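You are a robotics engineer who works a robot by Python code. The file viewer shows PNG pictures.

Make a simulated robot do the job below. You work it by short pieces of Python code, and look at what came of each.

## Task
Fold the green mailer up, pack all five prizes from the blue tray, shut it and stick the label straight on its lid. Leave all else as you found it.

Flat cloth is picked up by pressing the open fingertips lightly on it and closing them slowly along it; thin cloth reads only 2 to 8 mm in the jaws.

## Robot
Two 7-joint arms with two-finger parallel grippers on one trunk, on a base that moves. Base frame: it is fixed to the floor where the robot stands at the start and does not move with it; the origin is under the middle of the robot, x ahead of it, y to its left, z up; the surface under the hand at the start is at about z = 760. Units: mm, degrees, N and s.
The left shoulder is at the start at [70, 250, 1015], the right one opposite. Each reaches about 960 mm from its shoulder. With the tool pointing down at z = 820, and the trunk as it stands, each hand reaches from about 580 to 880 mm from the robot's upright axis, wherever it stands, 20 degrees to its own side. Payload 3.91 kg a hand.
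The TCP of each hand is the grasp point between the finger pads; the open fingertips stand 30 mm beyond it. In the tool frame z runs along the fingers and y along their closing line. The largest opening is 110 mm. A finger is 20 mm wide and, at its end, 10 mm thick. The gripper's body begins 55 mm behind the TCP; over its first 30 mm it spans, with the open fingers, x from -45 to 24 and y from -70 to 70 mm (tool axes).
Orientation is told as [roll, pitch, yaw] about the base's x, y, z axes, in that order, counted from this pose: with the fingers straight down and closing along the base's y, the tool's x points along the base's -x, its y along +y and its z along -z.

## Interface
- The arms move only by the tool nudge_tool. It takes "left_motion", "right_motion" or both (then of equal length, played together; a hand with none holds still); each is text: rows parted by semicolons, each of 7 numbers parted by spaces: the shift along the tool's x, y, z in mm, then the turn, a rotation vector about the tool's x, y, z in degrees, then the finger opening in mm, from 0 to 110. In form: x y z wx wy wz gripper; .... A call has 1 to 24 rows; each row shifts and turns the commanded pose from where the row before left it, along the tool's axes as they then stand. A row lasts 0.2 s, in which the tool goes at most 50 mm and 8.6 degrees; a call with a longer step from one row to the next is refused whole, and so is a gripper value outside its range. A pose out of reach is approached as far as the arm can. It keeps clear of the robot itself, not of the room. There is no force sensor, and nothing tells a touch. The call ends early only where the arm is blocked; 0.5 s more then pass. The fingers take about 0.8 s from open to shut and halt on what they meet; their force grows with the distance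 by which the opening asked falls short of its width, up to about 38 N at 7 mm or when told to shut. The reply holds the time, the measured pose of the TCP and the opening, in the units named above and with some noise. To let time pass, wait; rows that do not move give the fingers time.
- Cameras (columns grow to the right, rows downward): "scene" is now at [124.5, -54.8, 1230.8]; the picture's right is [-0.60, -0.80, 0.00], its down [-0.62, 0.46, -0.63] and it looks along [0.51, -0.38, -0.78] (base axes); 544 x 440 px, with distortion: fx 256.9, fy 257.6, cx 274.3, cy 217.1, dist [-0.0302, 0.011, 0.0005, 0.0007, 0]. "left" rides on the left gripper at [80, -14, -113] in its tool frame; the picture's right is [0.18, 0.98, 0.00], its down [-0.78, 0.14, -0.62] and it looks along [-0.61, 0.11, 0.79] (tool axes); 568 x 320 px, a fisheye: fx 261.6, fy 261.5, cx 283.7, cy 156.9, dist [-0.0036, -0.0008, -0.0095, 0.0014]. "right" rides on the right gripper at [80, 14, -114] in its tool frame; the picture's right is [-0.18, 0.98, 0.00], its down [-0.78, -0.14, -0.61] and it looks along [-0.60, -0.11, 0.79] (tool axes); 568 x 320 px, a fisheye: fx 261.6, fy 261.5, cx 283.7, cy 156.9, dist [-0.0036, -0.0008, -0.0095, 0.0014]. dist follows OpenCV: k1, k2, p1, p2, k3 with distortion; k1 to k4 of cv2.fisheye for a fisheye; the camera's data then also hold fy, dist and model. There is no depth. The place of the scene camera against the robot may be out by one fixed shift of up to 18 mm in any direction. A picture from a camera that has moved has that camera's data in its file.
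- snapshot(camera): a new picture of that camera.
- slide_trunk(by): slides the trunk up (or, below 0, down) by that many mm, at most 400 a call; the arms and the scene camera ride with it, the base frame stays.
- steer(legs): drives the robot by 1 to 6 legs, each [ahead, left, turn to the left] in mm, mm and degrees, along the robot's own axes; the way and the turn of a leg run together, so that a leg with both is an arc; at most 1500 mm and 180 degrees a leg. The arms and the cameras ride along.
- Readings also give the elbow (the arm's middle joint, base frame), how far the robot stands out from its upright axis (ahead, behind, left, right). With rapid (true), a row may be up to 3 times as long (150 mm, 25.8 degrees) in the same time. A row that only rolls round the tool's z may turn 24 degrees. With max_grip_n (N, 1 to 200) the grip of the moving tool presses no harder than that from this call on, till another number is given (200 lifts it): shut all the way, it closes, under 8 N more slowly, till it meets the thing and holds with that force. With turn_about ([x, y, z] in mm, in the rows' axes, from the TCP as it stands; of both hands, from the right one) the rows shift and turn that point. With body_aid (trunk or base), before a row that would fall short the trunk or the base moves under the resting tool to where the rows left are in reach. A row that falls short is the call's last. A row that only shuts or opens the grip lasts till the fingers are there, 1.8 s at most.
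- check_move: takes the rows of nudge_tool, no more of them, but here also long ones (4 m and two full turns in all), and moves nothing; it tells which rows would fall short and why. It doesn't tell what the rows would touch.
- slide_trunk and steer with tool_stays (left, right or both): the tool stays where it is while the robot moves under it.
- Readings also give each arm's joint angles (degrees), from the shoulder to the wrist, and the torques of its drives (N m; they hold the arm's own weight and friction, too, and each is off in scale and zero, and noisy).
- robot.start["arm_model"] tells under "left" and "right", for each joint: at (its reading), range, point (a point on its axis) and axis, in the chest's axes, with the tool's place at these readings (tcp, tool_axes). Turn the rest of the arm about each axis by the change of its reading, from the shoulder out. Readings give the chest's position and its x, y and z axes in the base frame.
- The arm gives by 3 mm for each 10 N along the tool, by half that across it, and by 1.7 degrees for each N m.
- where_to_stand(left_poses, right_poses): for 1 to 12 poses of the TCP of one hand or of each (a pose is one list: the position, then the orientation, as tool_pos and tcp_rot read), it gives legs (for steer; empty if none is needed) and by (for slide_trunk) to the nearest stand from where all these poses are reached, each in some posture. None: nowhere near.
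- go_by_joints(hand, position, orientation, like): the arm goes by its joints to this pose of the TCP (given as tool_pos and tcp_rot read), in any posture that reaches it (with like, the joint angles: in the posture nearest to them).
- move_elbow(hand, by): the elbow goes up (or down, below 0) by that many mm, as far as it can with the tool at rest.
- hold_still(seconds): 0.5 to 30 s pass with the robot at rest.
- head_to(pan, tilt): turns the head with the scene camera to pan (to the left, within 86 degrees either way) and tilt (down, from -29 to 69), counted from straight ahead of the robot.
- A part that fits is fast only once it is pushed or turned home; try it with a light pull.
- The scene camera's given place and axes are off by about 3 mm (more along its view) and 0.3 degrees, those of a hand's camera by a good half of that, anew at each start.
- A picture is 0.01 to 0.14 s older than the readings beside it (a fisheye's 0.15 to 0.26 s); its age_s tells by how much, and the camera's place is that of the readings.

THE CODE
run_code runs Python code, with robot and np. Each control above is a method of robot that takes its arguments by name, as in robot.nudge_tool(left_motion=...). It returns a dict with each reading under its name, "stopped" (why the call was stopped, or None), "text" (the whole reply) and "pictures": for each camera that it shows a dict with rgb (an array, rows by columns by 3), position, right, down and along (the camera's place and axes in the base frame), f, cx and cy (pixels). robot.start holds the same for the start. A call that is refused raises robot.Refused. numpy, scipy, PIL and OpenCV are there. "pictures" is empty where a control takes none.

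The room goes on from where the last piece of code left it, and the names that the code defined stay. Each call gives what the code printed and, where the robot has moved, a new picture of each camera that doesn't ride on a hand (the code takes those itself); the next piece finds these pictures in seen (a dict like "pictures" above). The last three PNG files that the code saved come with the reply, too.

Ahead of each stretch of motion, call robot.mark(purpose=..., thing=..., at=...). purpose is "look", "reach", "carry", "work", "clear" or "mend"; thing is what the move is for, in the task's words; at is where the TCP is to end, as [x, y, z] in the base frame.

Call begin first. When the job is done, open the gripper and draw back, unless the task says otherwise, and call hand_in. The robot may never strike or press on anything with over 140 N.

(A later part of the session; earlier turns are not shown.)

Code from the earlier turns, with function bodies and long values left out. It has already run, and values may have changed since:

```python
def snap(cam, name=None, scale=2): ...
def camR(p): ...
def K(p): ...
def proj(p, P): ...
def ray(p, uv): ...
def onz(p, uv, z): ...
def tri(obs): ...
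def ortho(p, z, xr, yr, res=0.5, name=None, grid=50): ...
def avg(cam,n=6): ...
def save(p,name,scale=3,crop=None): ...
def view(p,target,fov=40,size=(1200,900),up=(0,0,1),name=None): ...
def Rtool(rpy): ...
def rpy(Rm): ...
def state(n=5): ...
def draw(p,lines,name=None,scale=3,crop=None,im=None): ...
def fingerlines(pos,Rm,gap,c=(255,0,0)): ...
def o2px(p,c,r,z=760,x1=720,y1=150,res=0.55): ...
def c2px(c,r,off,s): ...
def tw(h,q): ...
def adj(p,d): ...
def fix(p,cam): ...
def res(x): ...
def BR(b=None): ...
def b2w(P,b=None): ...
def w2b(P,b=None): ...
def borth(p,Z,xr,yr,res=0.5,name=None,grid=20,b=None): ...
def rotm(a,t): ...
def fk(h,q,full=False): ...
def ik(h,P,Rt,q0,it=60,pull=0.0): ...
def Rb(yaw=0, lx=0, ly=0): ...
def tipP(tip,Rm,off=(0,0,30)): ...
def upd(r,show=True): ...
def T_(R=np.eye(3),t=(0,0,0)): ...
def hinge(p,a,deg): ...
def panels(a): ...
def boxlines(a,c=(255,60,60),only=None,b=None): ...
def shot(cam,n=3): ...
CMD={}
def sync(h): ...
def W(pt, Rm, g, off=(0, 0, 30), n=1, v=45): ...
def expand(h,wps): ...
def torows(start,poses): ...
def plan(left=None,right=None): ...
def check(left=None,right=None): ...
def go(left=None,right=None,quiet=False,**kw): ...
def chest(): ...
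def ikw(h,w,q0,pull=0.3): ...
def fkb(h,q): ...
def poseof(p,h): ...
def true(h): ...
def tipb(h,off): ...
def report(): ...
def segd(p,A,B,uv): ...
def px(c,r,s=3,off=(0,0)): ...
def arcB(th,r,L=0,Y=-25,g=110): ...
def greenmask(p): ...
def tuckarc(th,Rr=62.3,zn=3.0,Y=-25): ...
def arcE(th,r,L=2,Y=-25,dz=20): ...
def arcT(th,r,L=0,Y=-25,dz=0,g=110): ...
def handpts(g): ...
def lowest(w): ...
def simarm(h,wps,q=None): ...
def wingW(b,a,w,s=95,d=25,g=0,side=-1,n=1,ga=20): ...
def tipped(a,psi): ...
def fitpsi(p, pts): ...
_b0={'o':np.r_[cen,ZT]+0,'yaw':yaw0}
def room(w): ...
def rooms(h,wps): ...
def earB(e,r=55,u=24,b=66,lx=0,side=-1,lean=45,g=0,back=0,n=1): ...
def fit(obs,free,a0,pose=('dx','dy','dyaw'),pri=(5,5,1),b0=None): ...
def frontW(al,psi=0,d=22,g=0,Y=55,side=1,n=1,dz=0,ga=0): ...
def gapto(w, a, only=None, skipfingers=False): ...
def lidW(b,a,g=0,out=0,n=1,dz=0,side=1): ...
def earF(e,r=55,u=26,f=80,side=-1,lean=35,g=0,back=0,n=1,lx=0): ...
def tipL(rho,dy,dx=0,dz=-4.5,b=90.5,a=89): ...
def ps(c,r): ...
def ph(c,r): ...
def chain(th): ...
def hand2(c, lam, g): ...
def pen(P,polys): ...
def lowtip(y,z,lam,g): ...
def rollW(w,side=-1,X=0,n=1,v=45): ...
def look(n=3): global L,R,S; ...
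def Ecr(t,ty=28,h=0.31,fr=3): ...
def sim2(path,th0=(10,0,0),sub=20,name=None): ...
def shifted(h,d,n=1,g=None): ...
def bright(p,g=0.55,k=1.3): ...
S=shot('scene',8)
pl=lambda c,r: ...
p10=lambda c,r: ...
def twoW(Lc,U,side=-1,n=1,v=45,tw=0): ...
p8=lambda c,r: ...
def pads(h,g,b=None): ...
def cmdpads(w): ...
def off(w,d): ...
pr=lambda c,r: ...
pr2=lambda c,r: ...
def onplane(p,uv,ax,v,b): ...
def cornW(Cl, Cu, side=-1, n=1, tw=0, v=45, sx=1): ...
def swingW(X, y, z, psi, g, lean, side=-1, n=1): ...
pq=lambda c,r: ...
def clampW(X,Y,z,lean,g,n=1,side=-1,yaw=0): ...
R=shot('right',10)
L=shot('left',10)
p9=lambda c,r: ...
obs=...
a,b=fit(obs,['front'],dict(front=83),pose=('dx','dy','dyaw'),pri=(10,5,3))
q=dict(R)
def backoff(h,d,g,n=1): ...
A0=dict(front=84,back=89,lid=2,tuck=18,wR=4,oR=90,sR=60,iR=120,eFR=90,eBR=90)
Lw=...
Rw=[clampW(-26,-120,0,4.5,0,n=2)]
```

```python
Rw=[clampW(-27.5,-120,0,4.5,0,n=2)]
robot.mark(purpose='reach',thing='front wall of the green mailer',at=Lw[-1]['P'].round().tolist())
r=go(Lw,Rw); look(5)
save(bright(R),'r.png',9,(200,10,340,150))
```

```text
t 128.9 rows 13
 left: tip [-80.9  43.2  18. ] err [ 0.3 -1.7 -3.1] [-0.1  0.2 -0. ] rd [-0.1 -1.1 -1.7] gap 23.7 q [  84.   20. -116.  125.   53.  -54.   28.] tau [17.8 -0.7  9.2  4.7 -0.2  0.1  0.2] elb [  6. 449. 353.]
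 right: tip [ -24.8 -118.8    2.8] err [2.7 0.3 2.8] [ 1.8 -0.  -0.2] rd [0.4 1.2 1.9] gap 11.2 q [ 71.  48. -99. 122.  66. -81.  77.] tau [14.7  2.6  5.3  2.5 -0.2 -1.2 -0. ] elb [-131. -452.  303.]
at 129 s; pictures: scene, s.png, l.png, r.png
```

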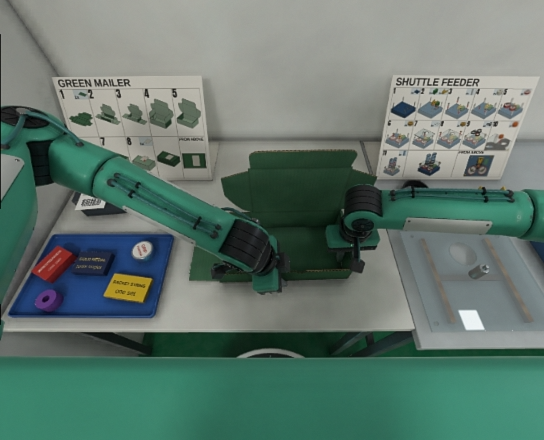

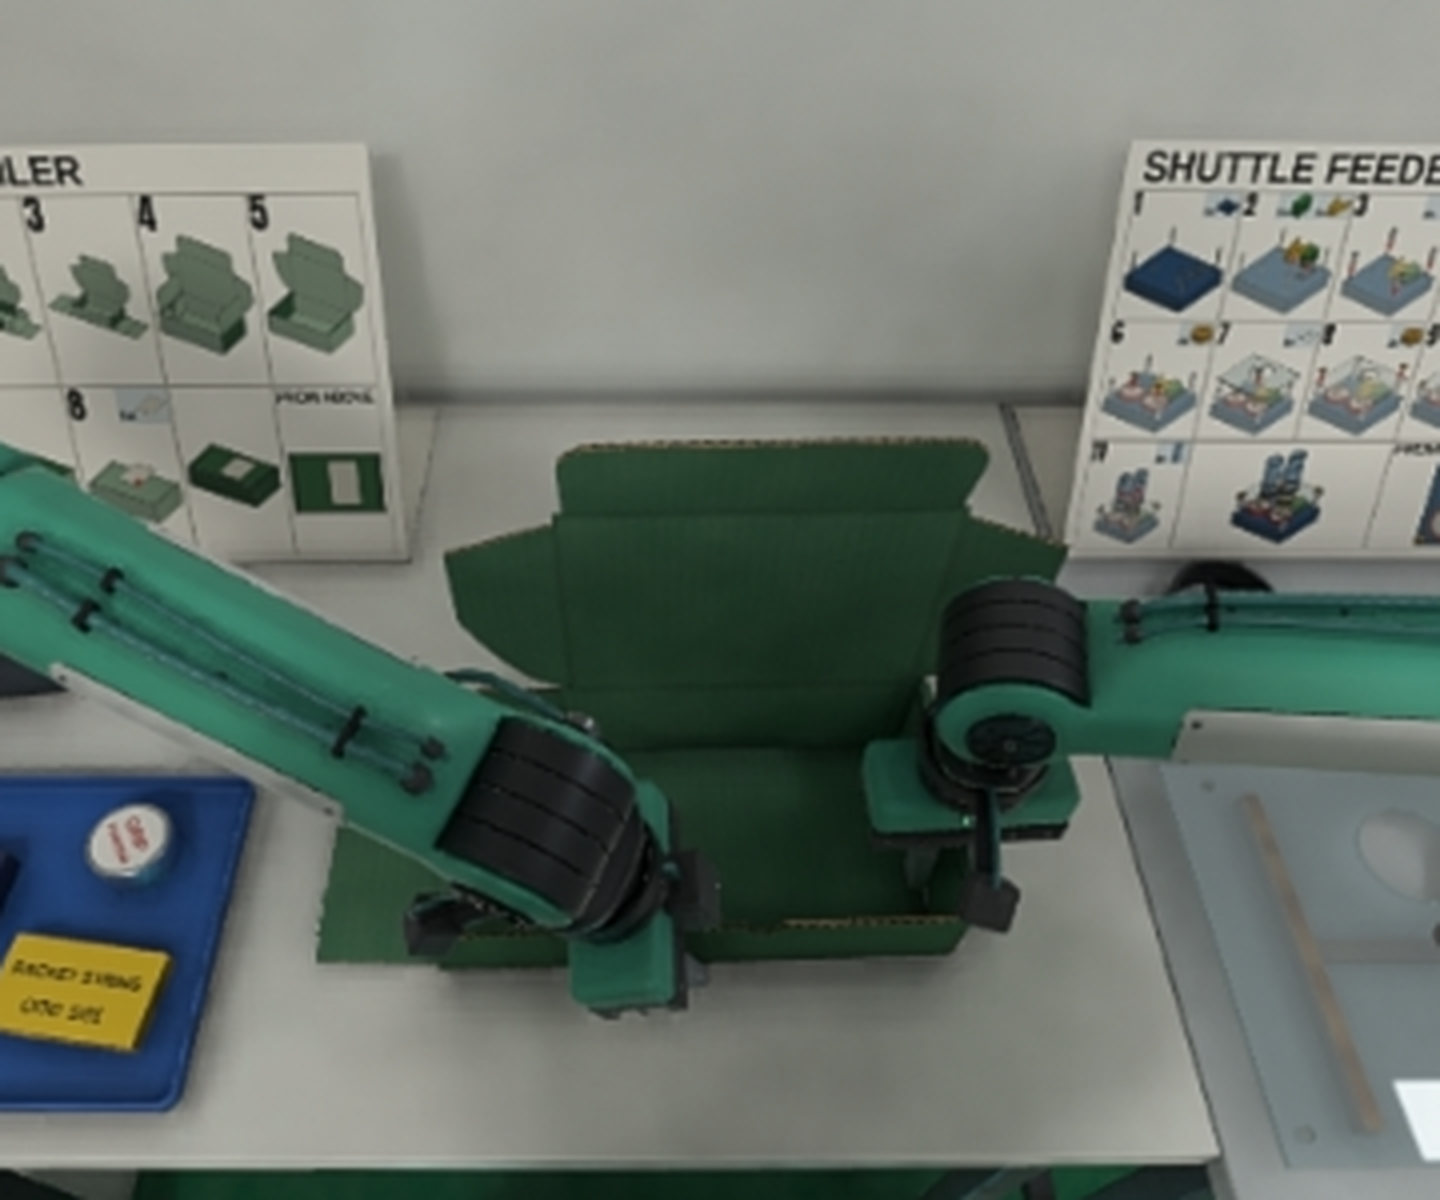

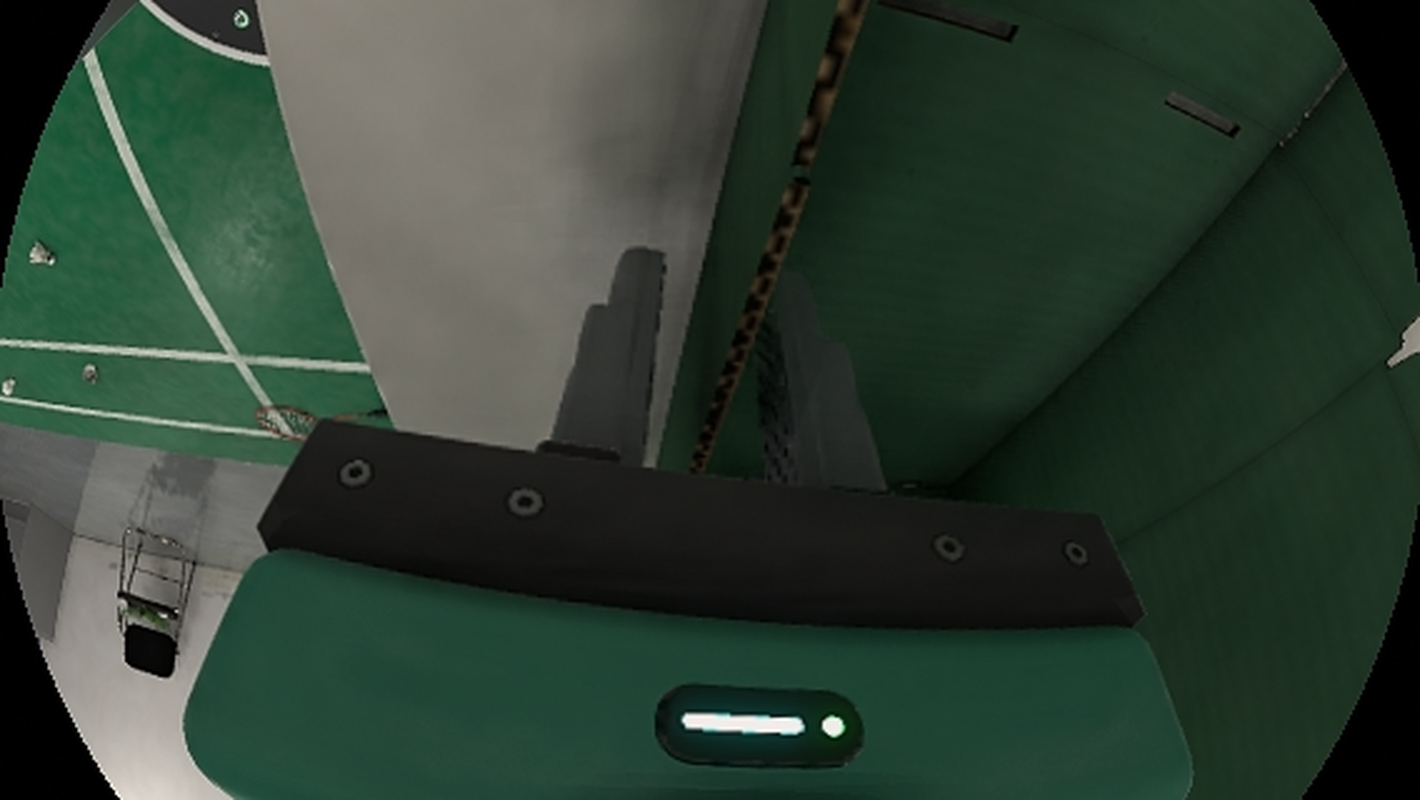

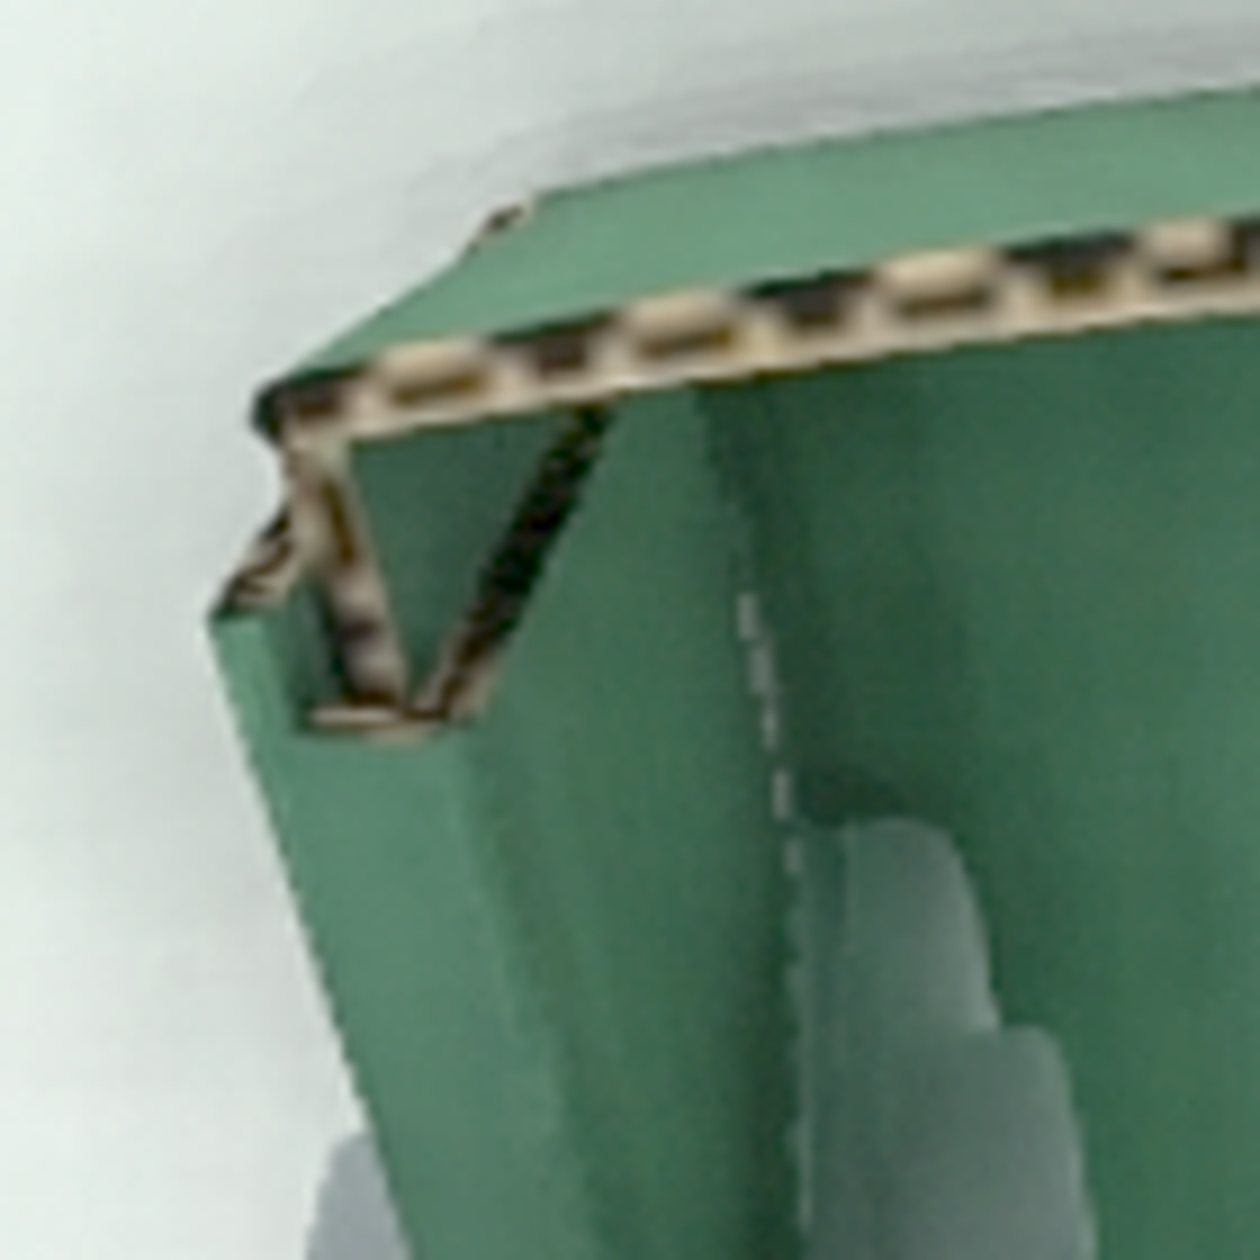

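```python
Lw=[frontW(84.5,d=22,g=0,Y=45,ga=20,n=2),frontW(84.5,d=22,g=0,Y=45,ga=20,n=1),frontW(92,d=22,g=0,Y=45,ga=20,n=4),frontW(92,d=22,g=0,Y=45,ga=20,n=1)]
robot.mark(purpose='work',thing='front wall of the green mailer',at=Lw[-1]['P'].round().tolist())
r=go(Lw,None); look(5)
save(bright(R),'r.png',9,(200,10,340,150))
```

```text
t 131.3 rows 8
 left: tip [-79.5  44.9  19.1] err [-1.6 -0.1 -2.1] [-0.1 -0.8 -0.2] rd [-1.4 -2.5 -1.2] gap 2.5 q [  85.   21. -116.  121.   63.  -50.   21.] tau [20.  -0.4 10.1  4.8 -0.   0.5  0.2] elb [  7. 452. 363.]
 right: tip [ -24.5 -120.2    2.7] err [ 2.9 -1.1  2.8] [ 1.8 -0.1 -0.4] rd [1.4 1.4 1.3] gap 11.3 q [ 70.  47. -99. 121.  65. -80.  76.] tau [14.1  2.3  5.1  3.3  0.1 -0.8 -0. ] elb [-132. -451.  308.]
at 131 s; pictures: scene, s.png, l.png, r.png
```

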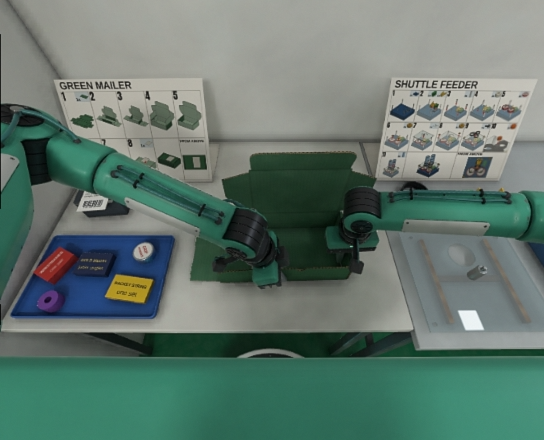

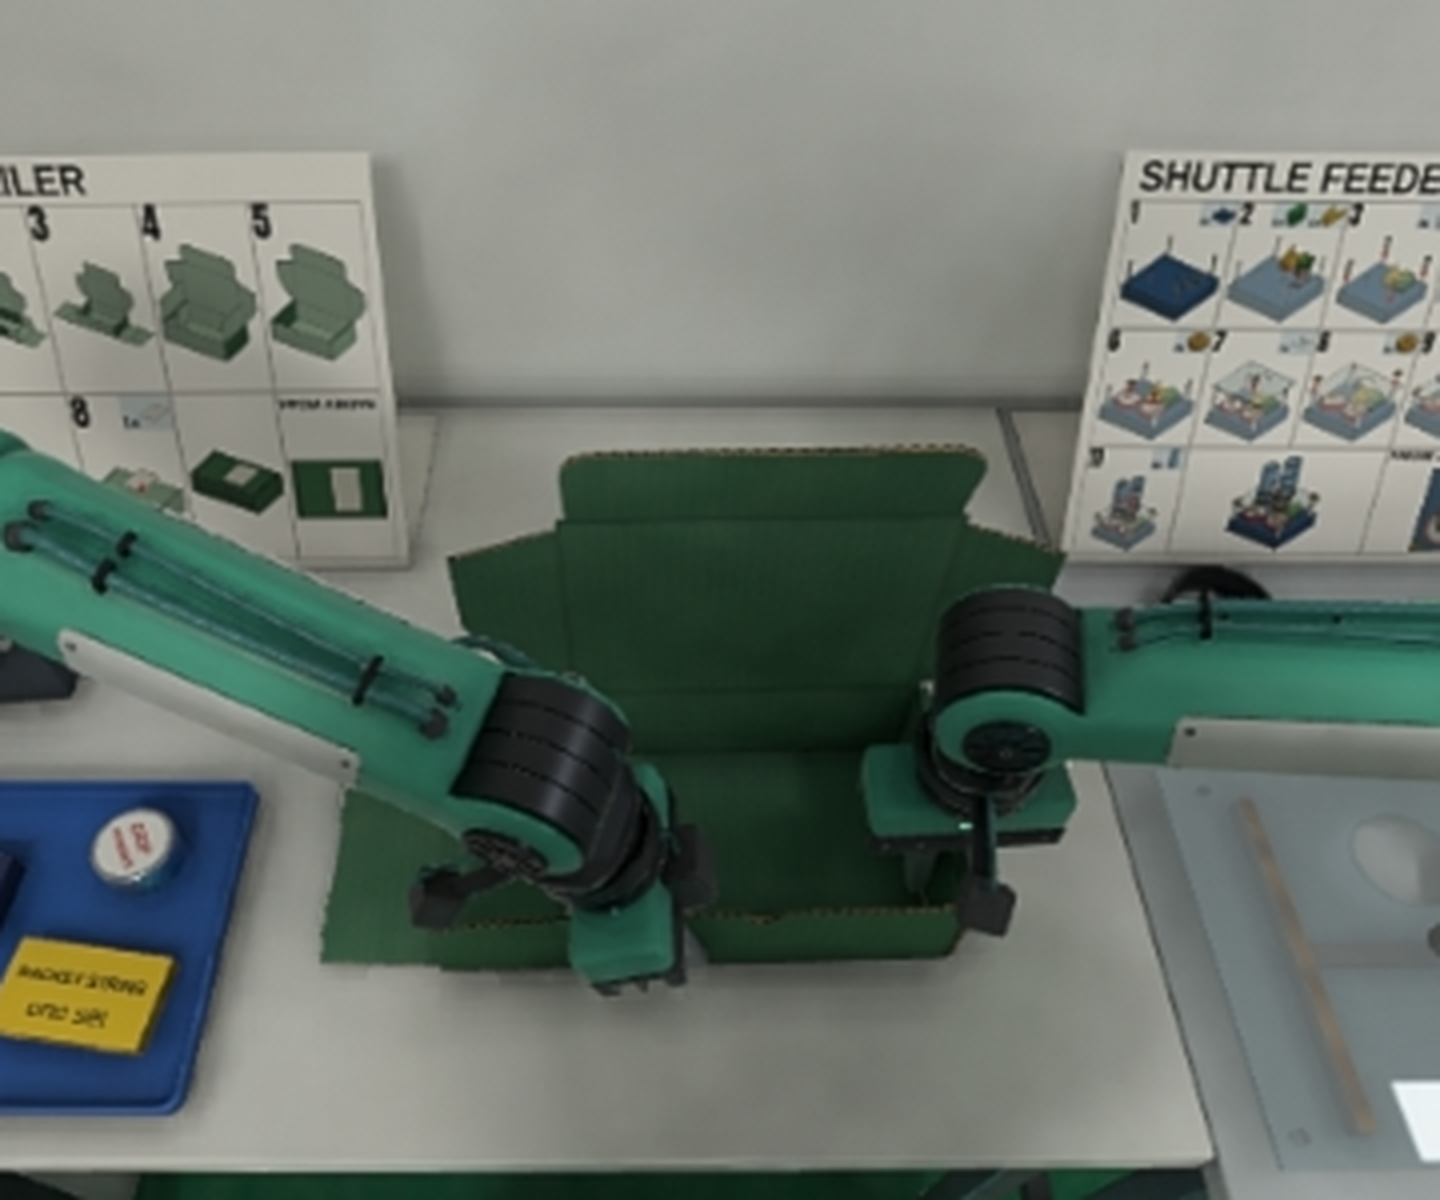

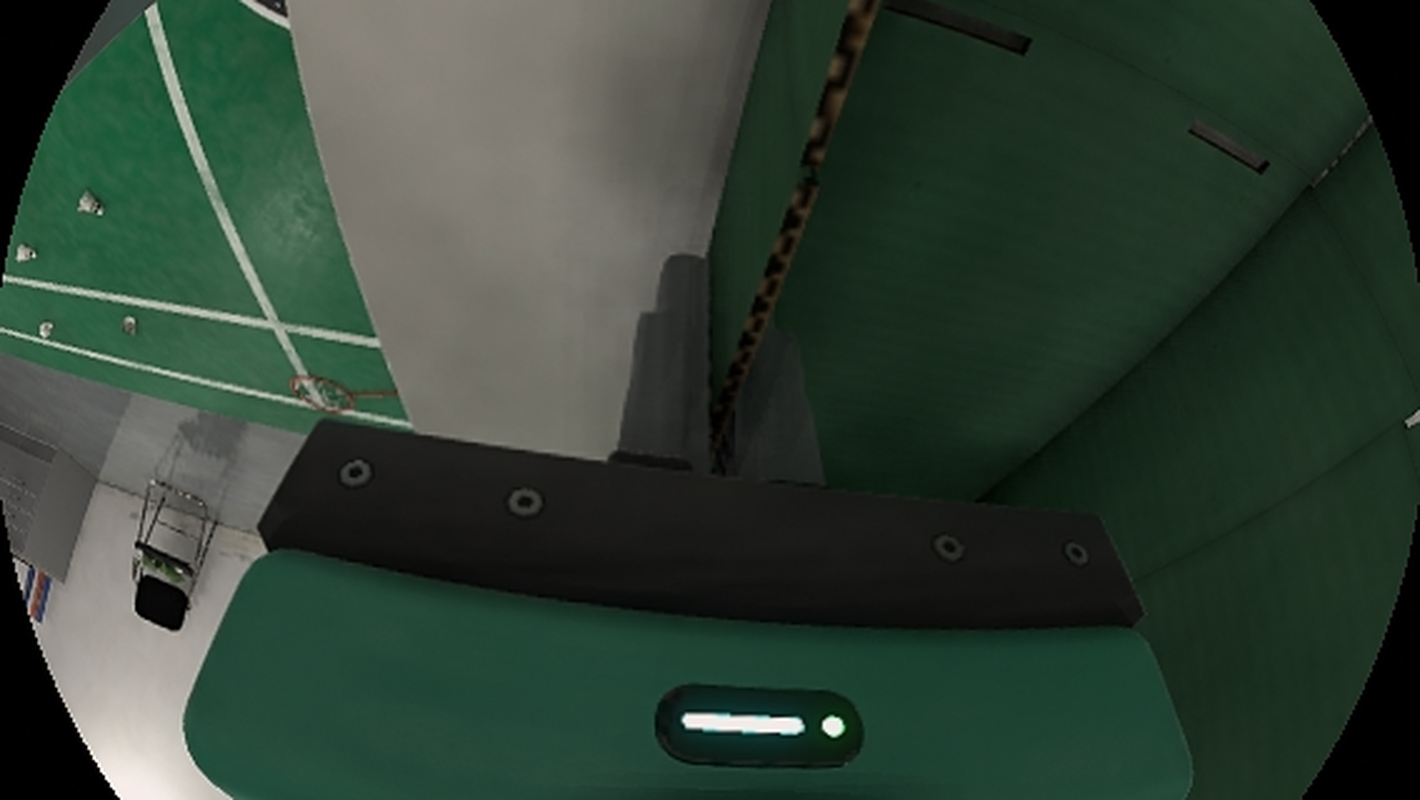

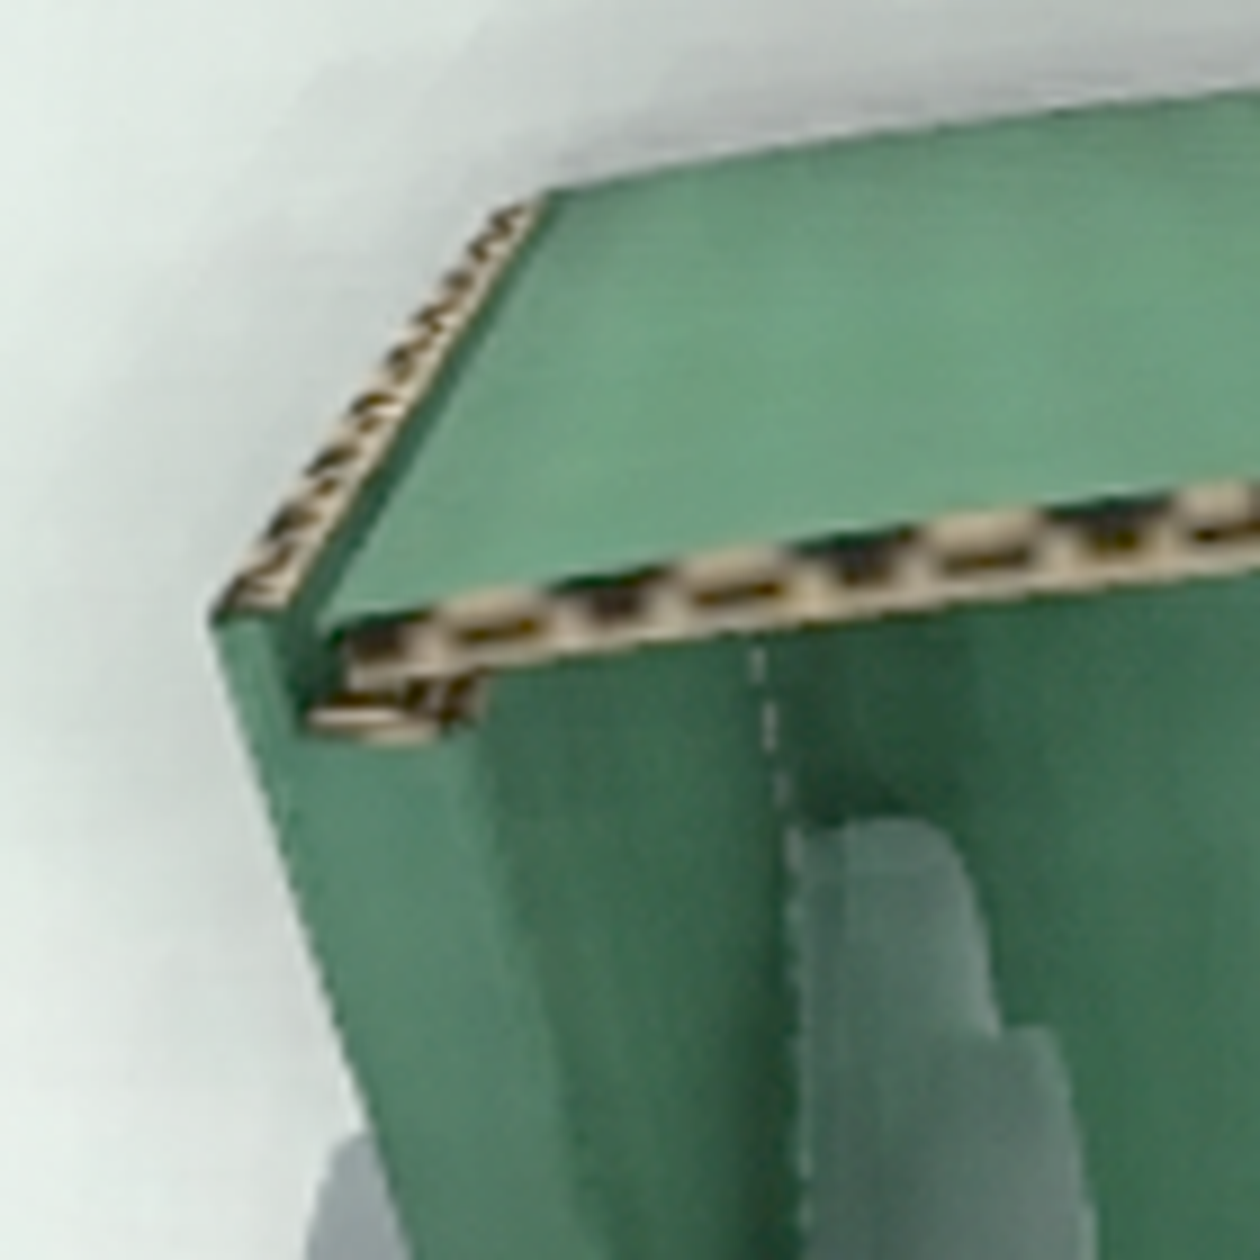

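```python
L=shot('left',8); R=shot('right',8)
save(bright(L),'l.png',5,(300,0,568,240)); save(bright(R),'r.png',2.5)
obs=[(L,'slot',2,ph(1193,127)),(L,'slot',3,ph(1266,167)),(L,'slot',1,ph(1028,44)),(L,'base',(1,2),ph(1200,298)),(L,'base',(1,2),ph(1010,472)),(L,'back',(1,2),ph(1300,490)),(L,'back',(1,2),ph(1160,575)),(L,'base',(0,3),ph(745,100)),(L,'front',(1,2),ph(775,270)),
(R,'front',(1,2),p9(600,600)),(R,'front',(1,2),p9(1200,530)),(R,'base',(0,3),p9(700,162)),(R,'base',(0,3),p9(1200,95)),(R,'base',0,p9(518,205)),(S,'back',(1,2),ps(800,689)),(S,'base',(1,2),ps(800,749)),(S,'lid',1+1,ps(560,522)),(S,'lid',1,ps(966,519))]
a,b=fit(obs,['front','back','lid'],dict(front=90,back=88,lid=2),pose=('dx','dy','dyaw'),pri=(10,5,3))
```

```text
{'front': 91.6, 'back': 92.1, 'lid': -3.5, 'dx': -0.0, 'dy': 2.7, 'dyaw': 0.5} res [-1.  -0.1 -0.7  0.9 -3.2  2.1 -2.8 -2.6 -1.1  0.8 -1.1 -0.1 -1.   1.1 -0.4  0.3  3.4 -1.1  0.8 -0.1 -2.2  1.  -0.4 -1. ]
at 131 s; pictures: l.png, r.png
```

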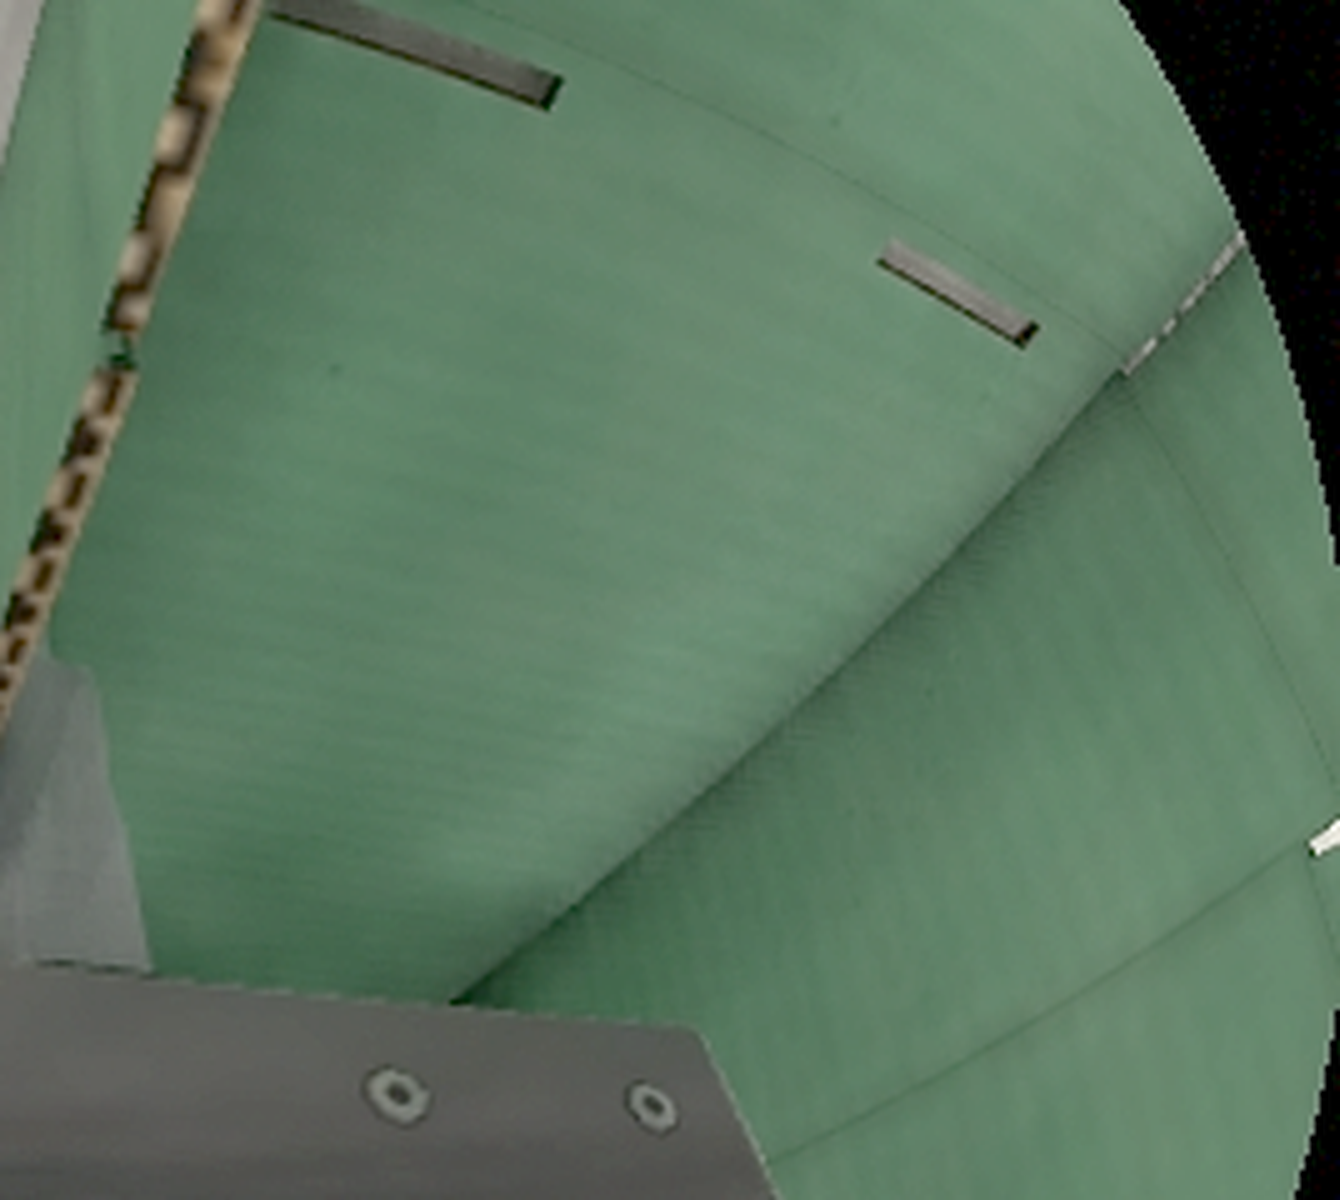

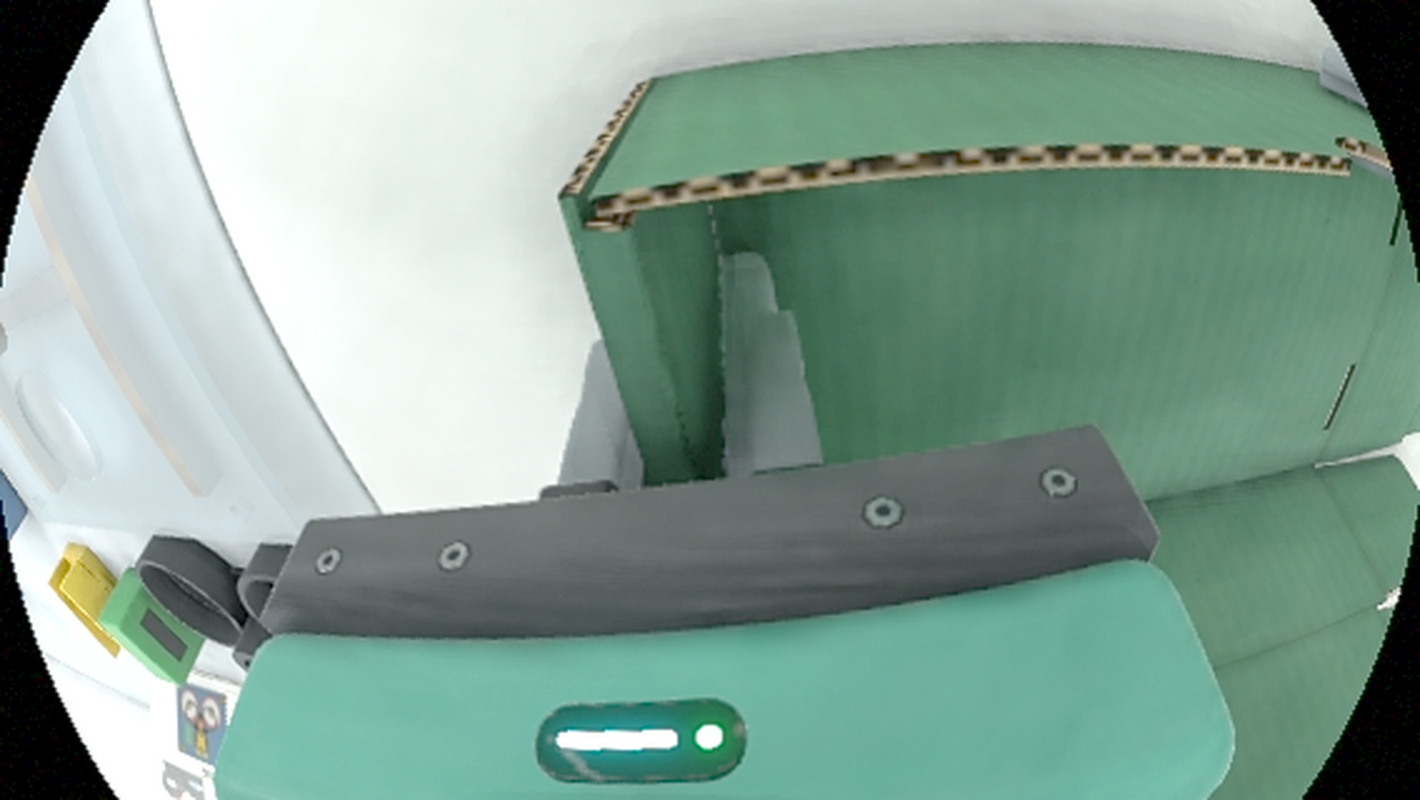

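```python
p5=lambda c,r: px(c,r,5,(300,0))
for uv in((878,262),(893,240),(1038,327),(1025,347),(550,108),(564,77),(800,155),(1000,270),(1128,352)): print(w2b(onz(L,p5(*uv),762.5)[0],b).round(1),end=' ')
print()
Rw=[clampW(-27,-120,-10,4.5,0,n=4),clampW(-27,-120,-10,4.5,0,n=2)]
robot.mark(purpose='work',thing='right inner wall of the green mailer',at=Rw[-1]['P'].round().tolist())
r=go(None,Rw); look(5)
save(bright(R),'r.png',9,(200,10,340,150))
```

```text
[ 26.6 115.6  -0.3] [ 26.6 119.4  -0.3] [ 58.3 119.3  -0.3] [ 58.7 115.5  -0.3] [-24.3 116.3  -0.3] [-24.5 120.4  -0.3] [  7.2 123.7  -0.3] [ 45.3 123.6  -0.3] [ 77.9 124.2  -0.3] 
t 132.7 rows 6
 left: tip [-79.5  44.8  19. ] err [-1.5 -0.2 -2.2] [-0.1 -0.7 -0.2] rd [-1.3 -2.5 -1.3] gap 2.5 q [  85.   21. -116.  121.   64.  -49.   20.] tau [18.9 -1.2  9.3  5.6  0.5  0.7  0.2] elb [  7. 452. 363.]
 right: tip [ -24.  -118.1    2.9] err [ 3.   0.8 13. ] [ 2.1 -0.1 -0.3] rd [ 1.1 -0.4 10.3] gap 11.4 q [ 70.  48. -99. 121.  65. -80.  76.] tau [ 8.1  2.5  0.4 -1.3 -0.8 -0.3 -0. ] elb [-135. -453.  308.]
at 133 s; pictures: scene, s.png, l.png, r.png
```

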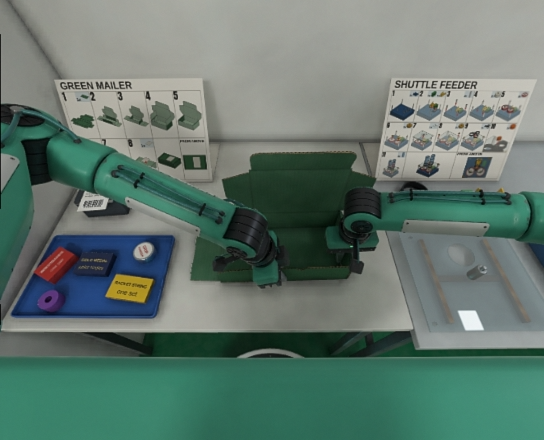

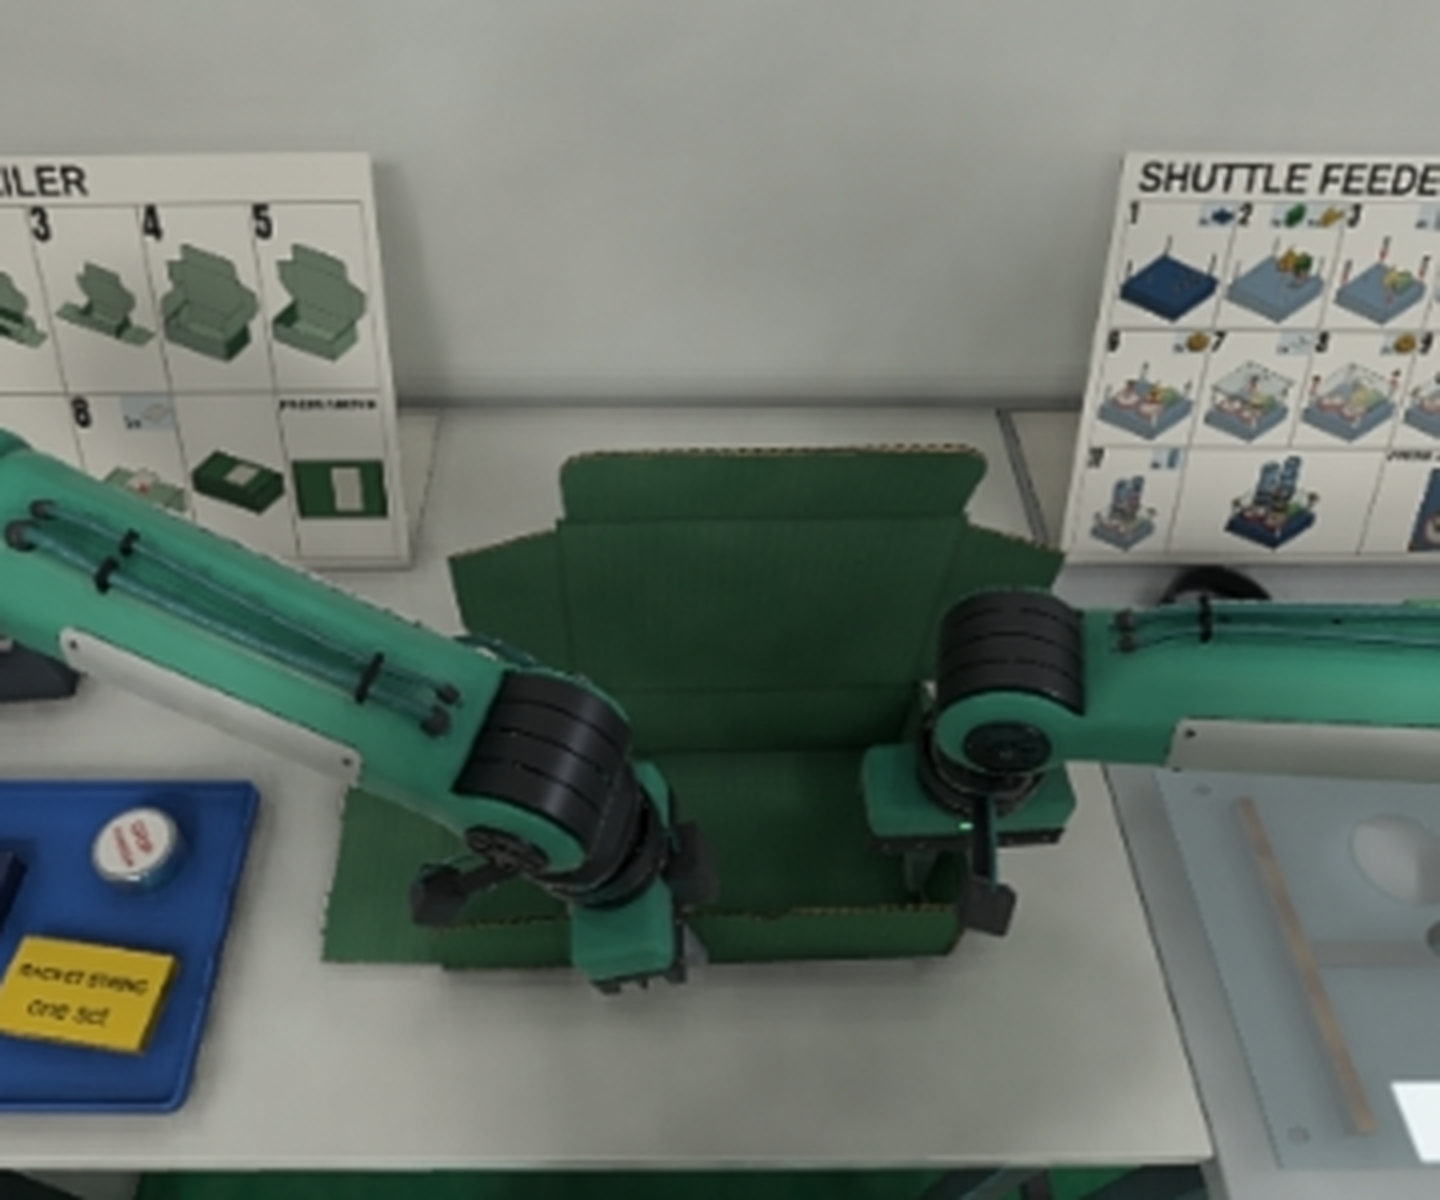

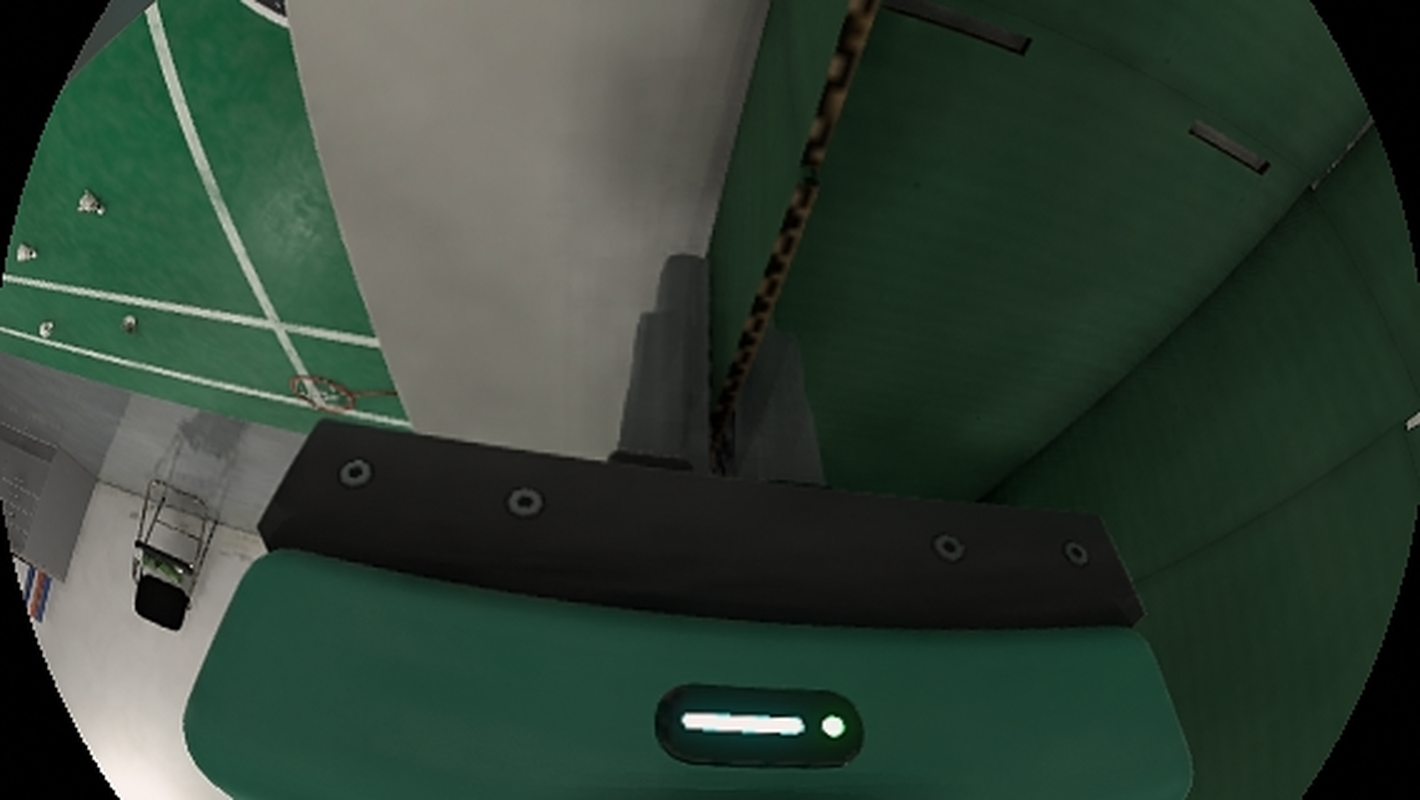

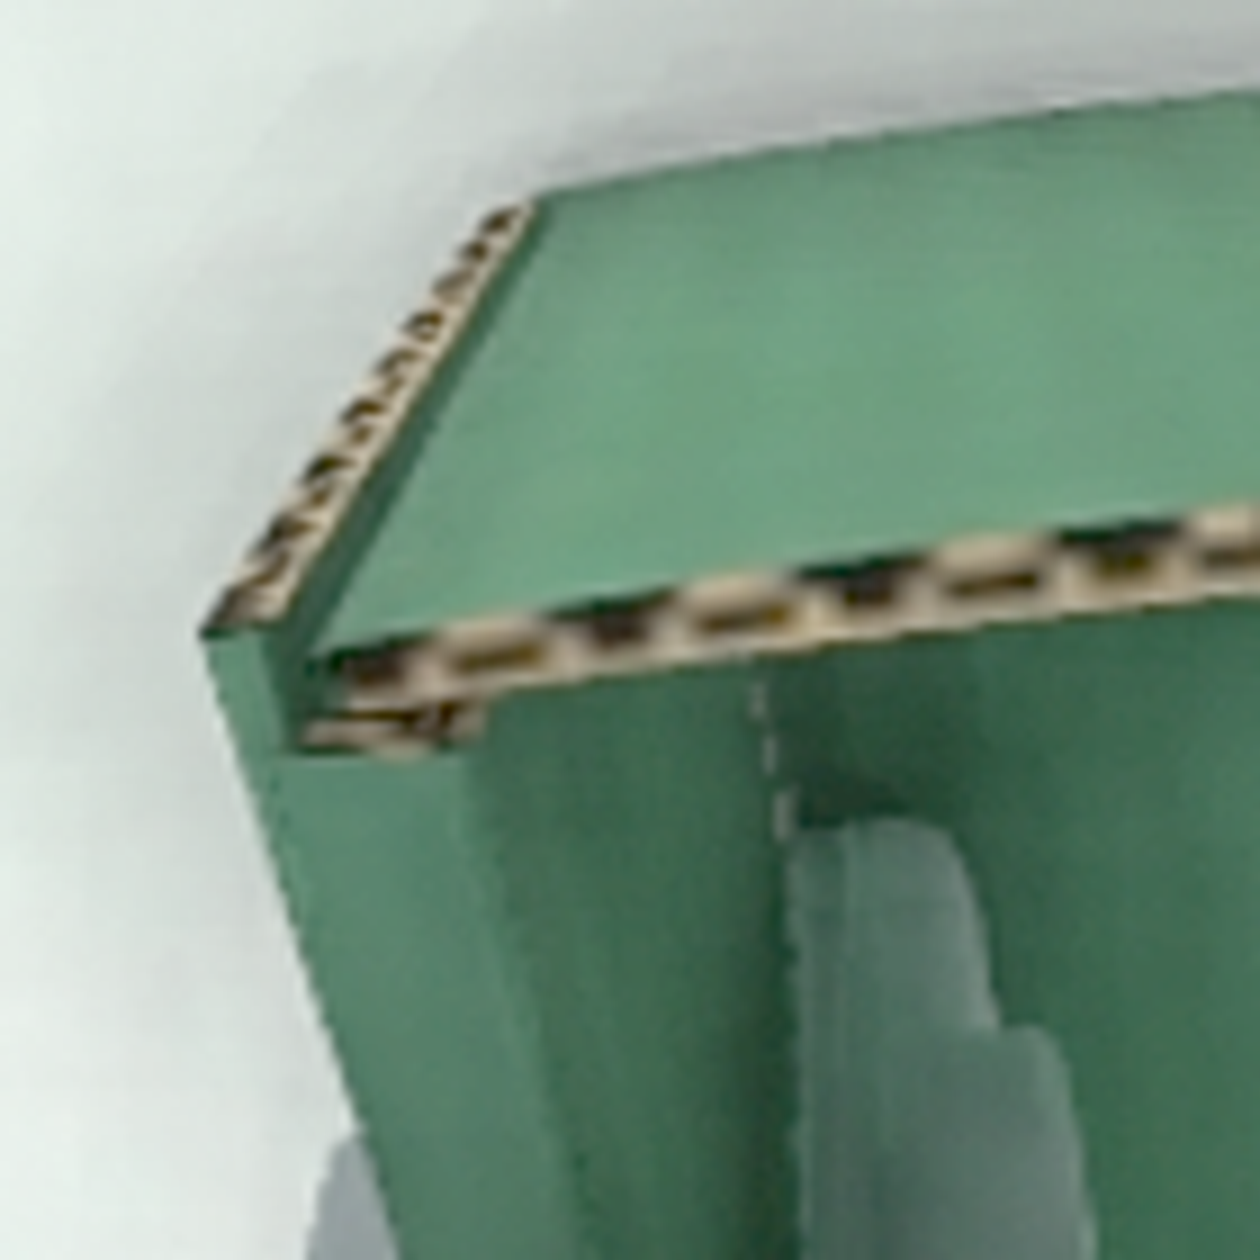

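```python
R=shot('right',12)
save(bright(R),'r.png',30,(218,72,262,100))
obs=[(R,'front',(1,2),p9(600,622)),(R,'front',(1,2),p9(1200,545)),(R,'base',(0,3),p9(700,162)),(R,'base',(0,3),p9(1200,95)),(R,'base',0,p9(515,205))]
a,b=fit(obs,['front'],dict(front=90),pose=('dx','dy'),pri=(10,5))
for n,uv,X in(('outer top outside',(198,636),-80),('outer top inside',(268,630),-80),('strip a top',(285,750),-76),('strip b top',(445,753),-76),('inner top',(487,735),-76)):
    print(n,onplane(R,p9(*uv),0,X,b).round(1))
print(pads('right',11.4,b))
```

```text
{'front': 92.1, 'dx': 1.5, 'dy': 1.8} res [-0.4  0.4 -0.4 -0.1 -0.1 -0.5]
outer top outside [ -80.  -122.2   75.9]
outer top inside [ -80.  -119.6   76.8]
strip a top [ -76.  -120.1   77. ]
strip b top [ -76.  -114.4   79.6]
inner top [ -76.  -113.2   78.8]
[array([ -15.5, -125.7,    3.2]), array([ -35.5, -125.6,    3.2]), array([ -15.5, -114.3,    2.7]), array([ -35.5, -114.2,    2.7])]
at 133 s; pictures: r.png
```

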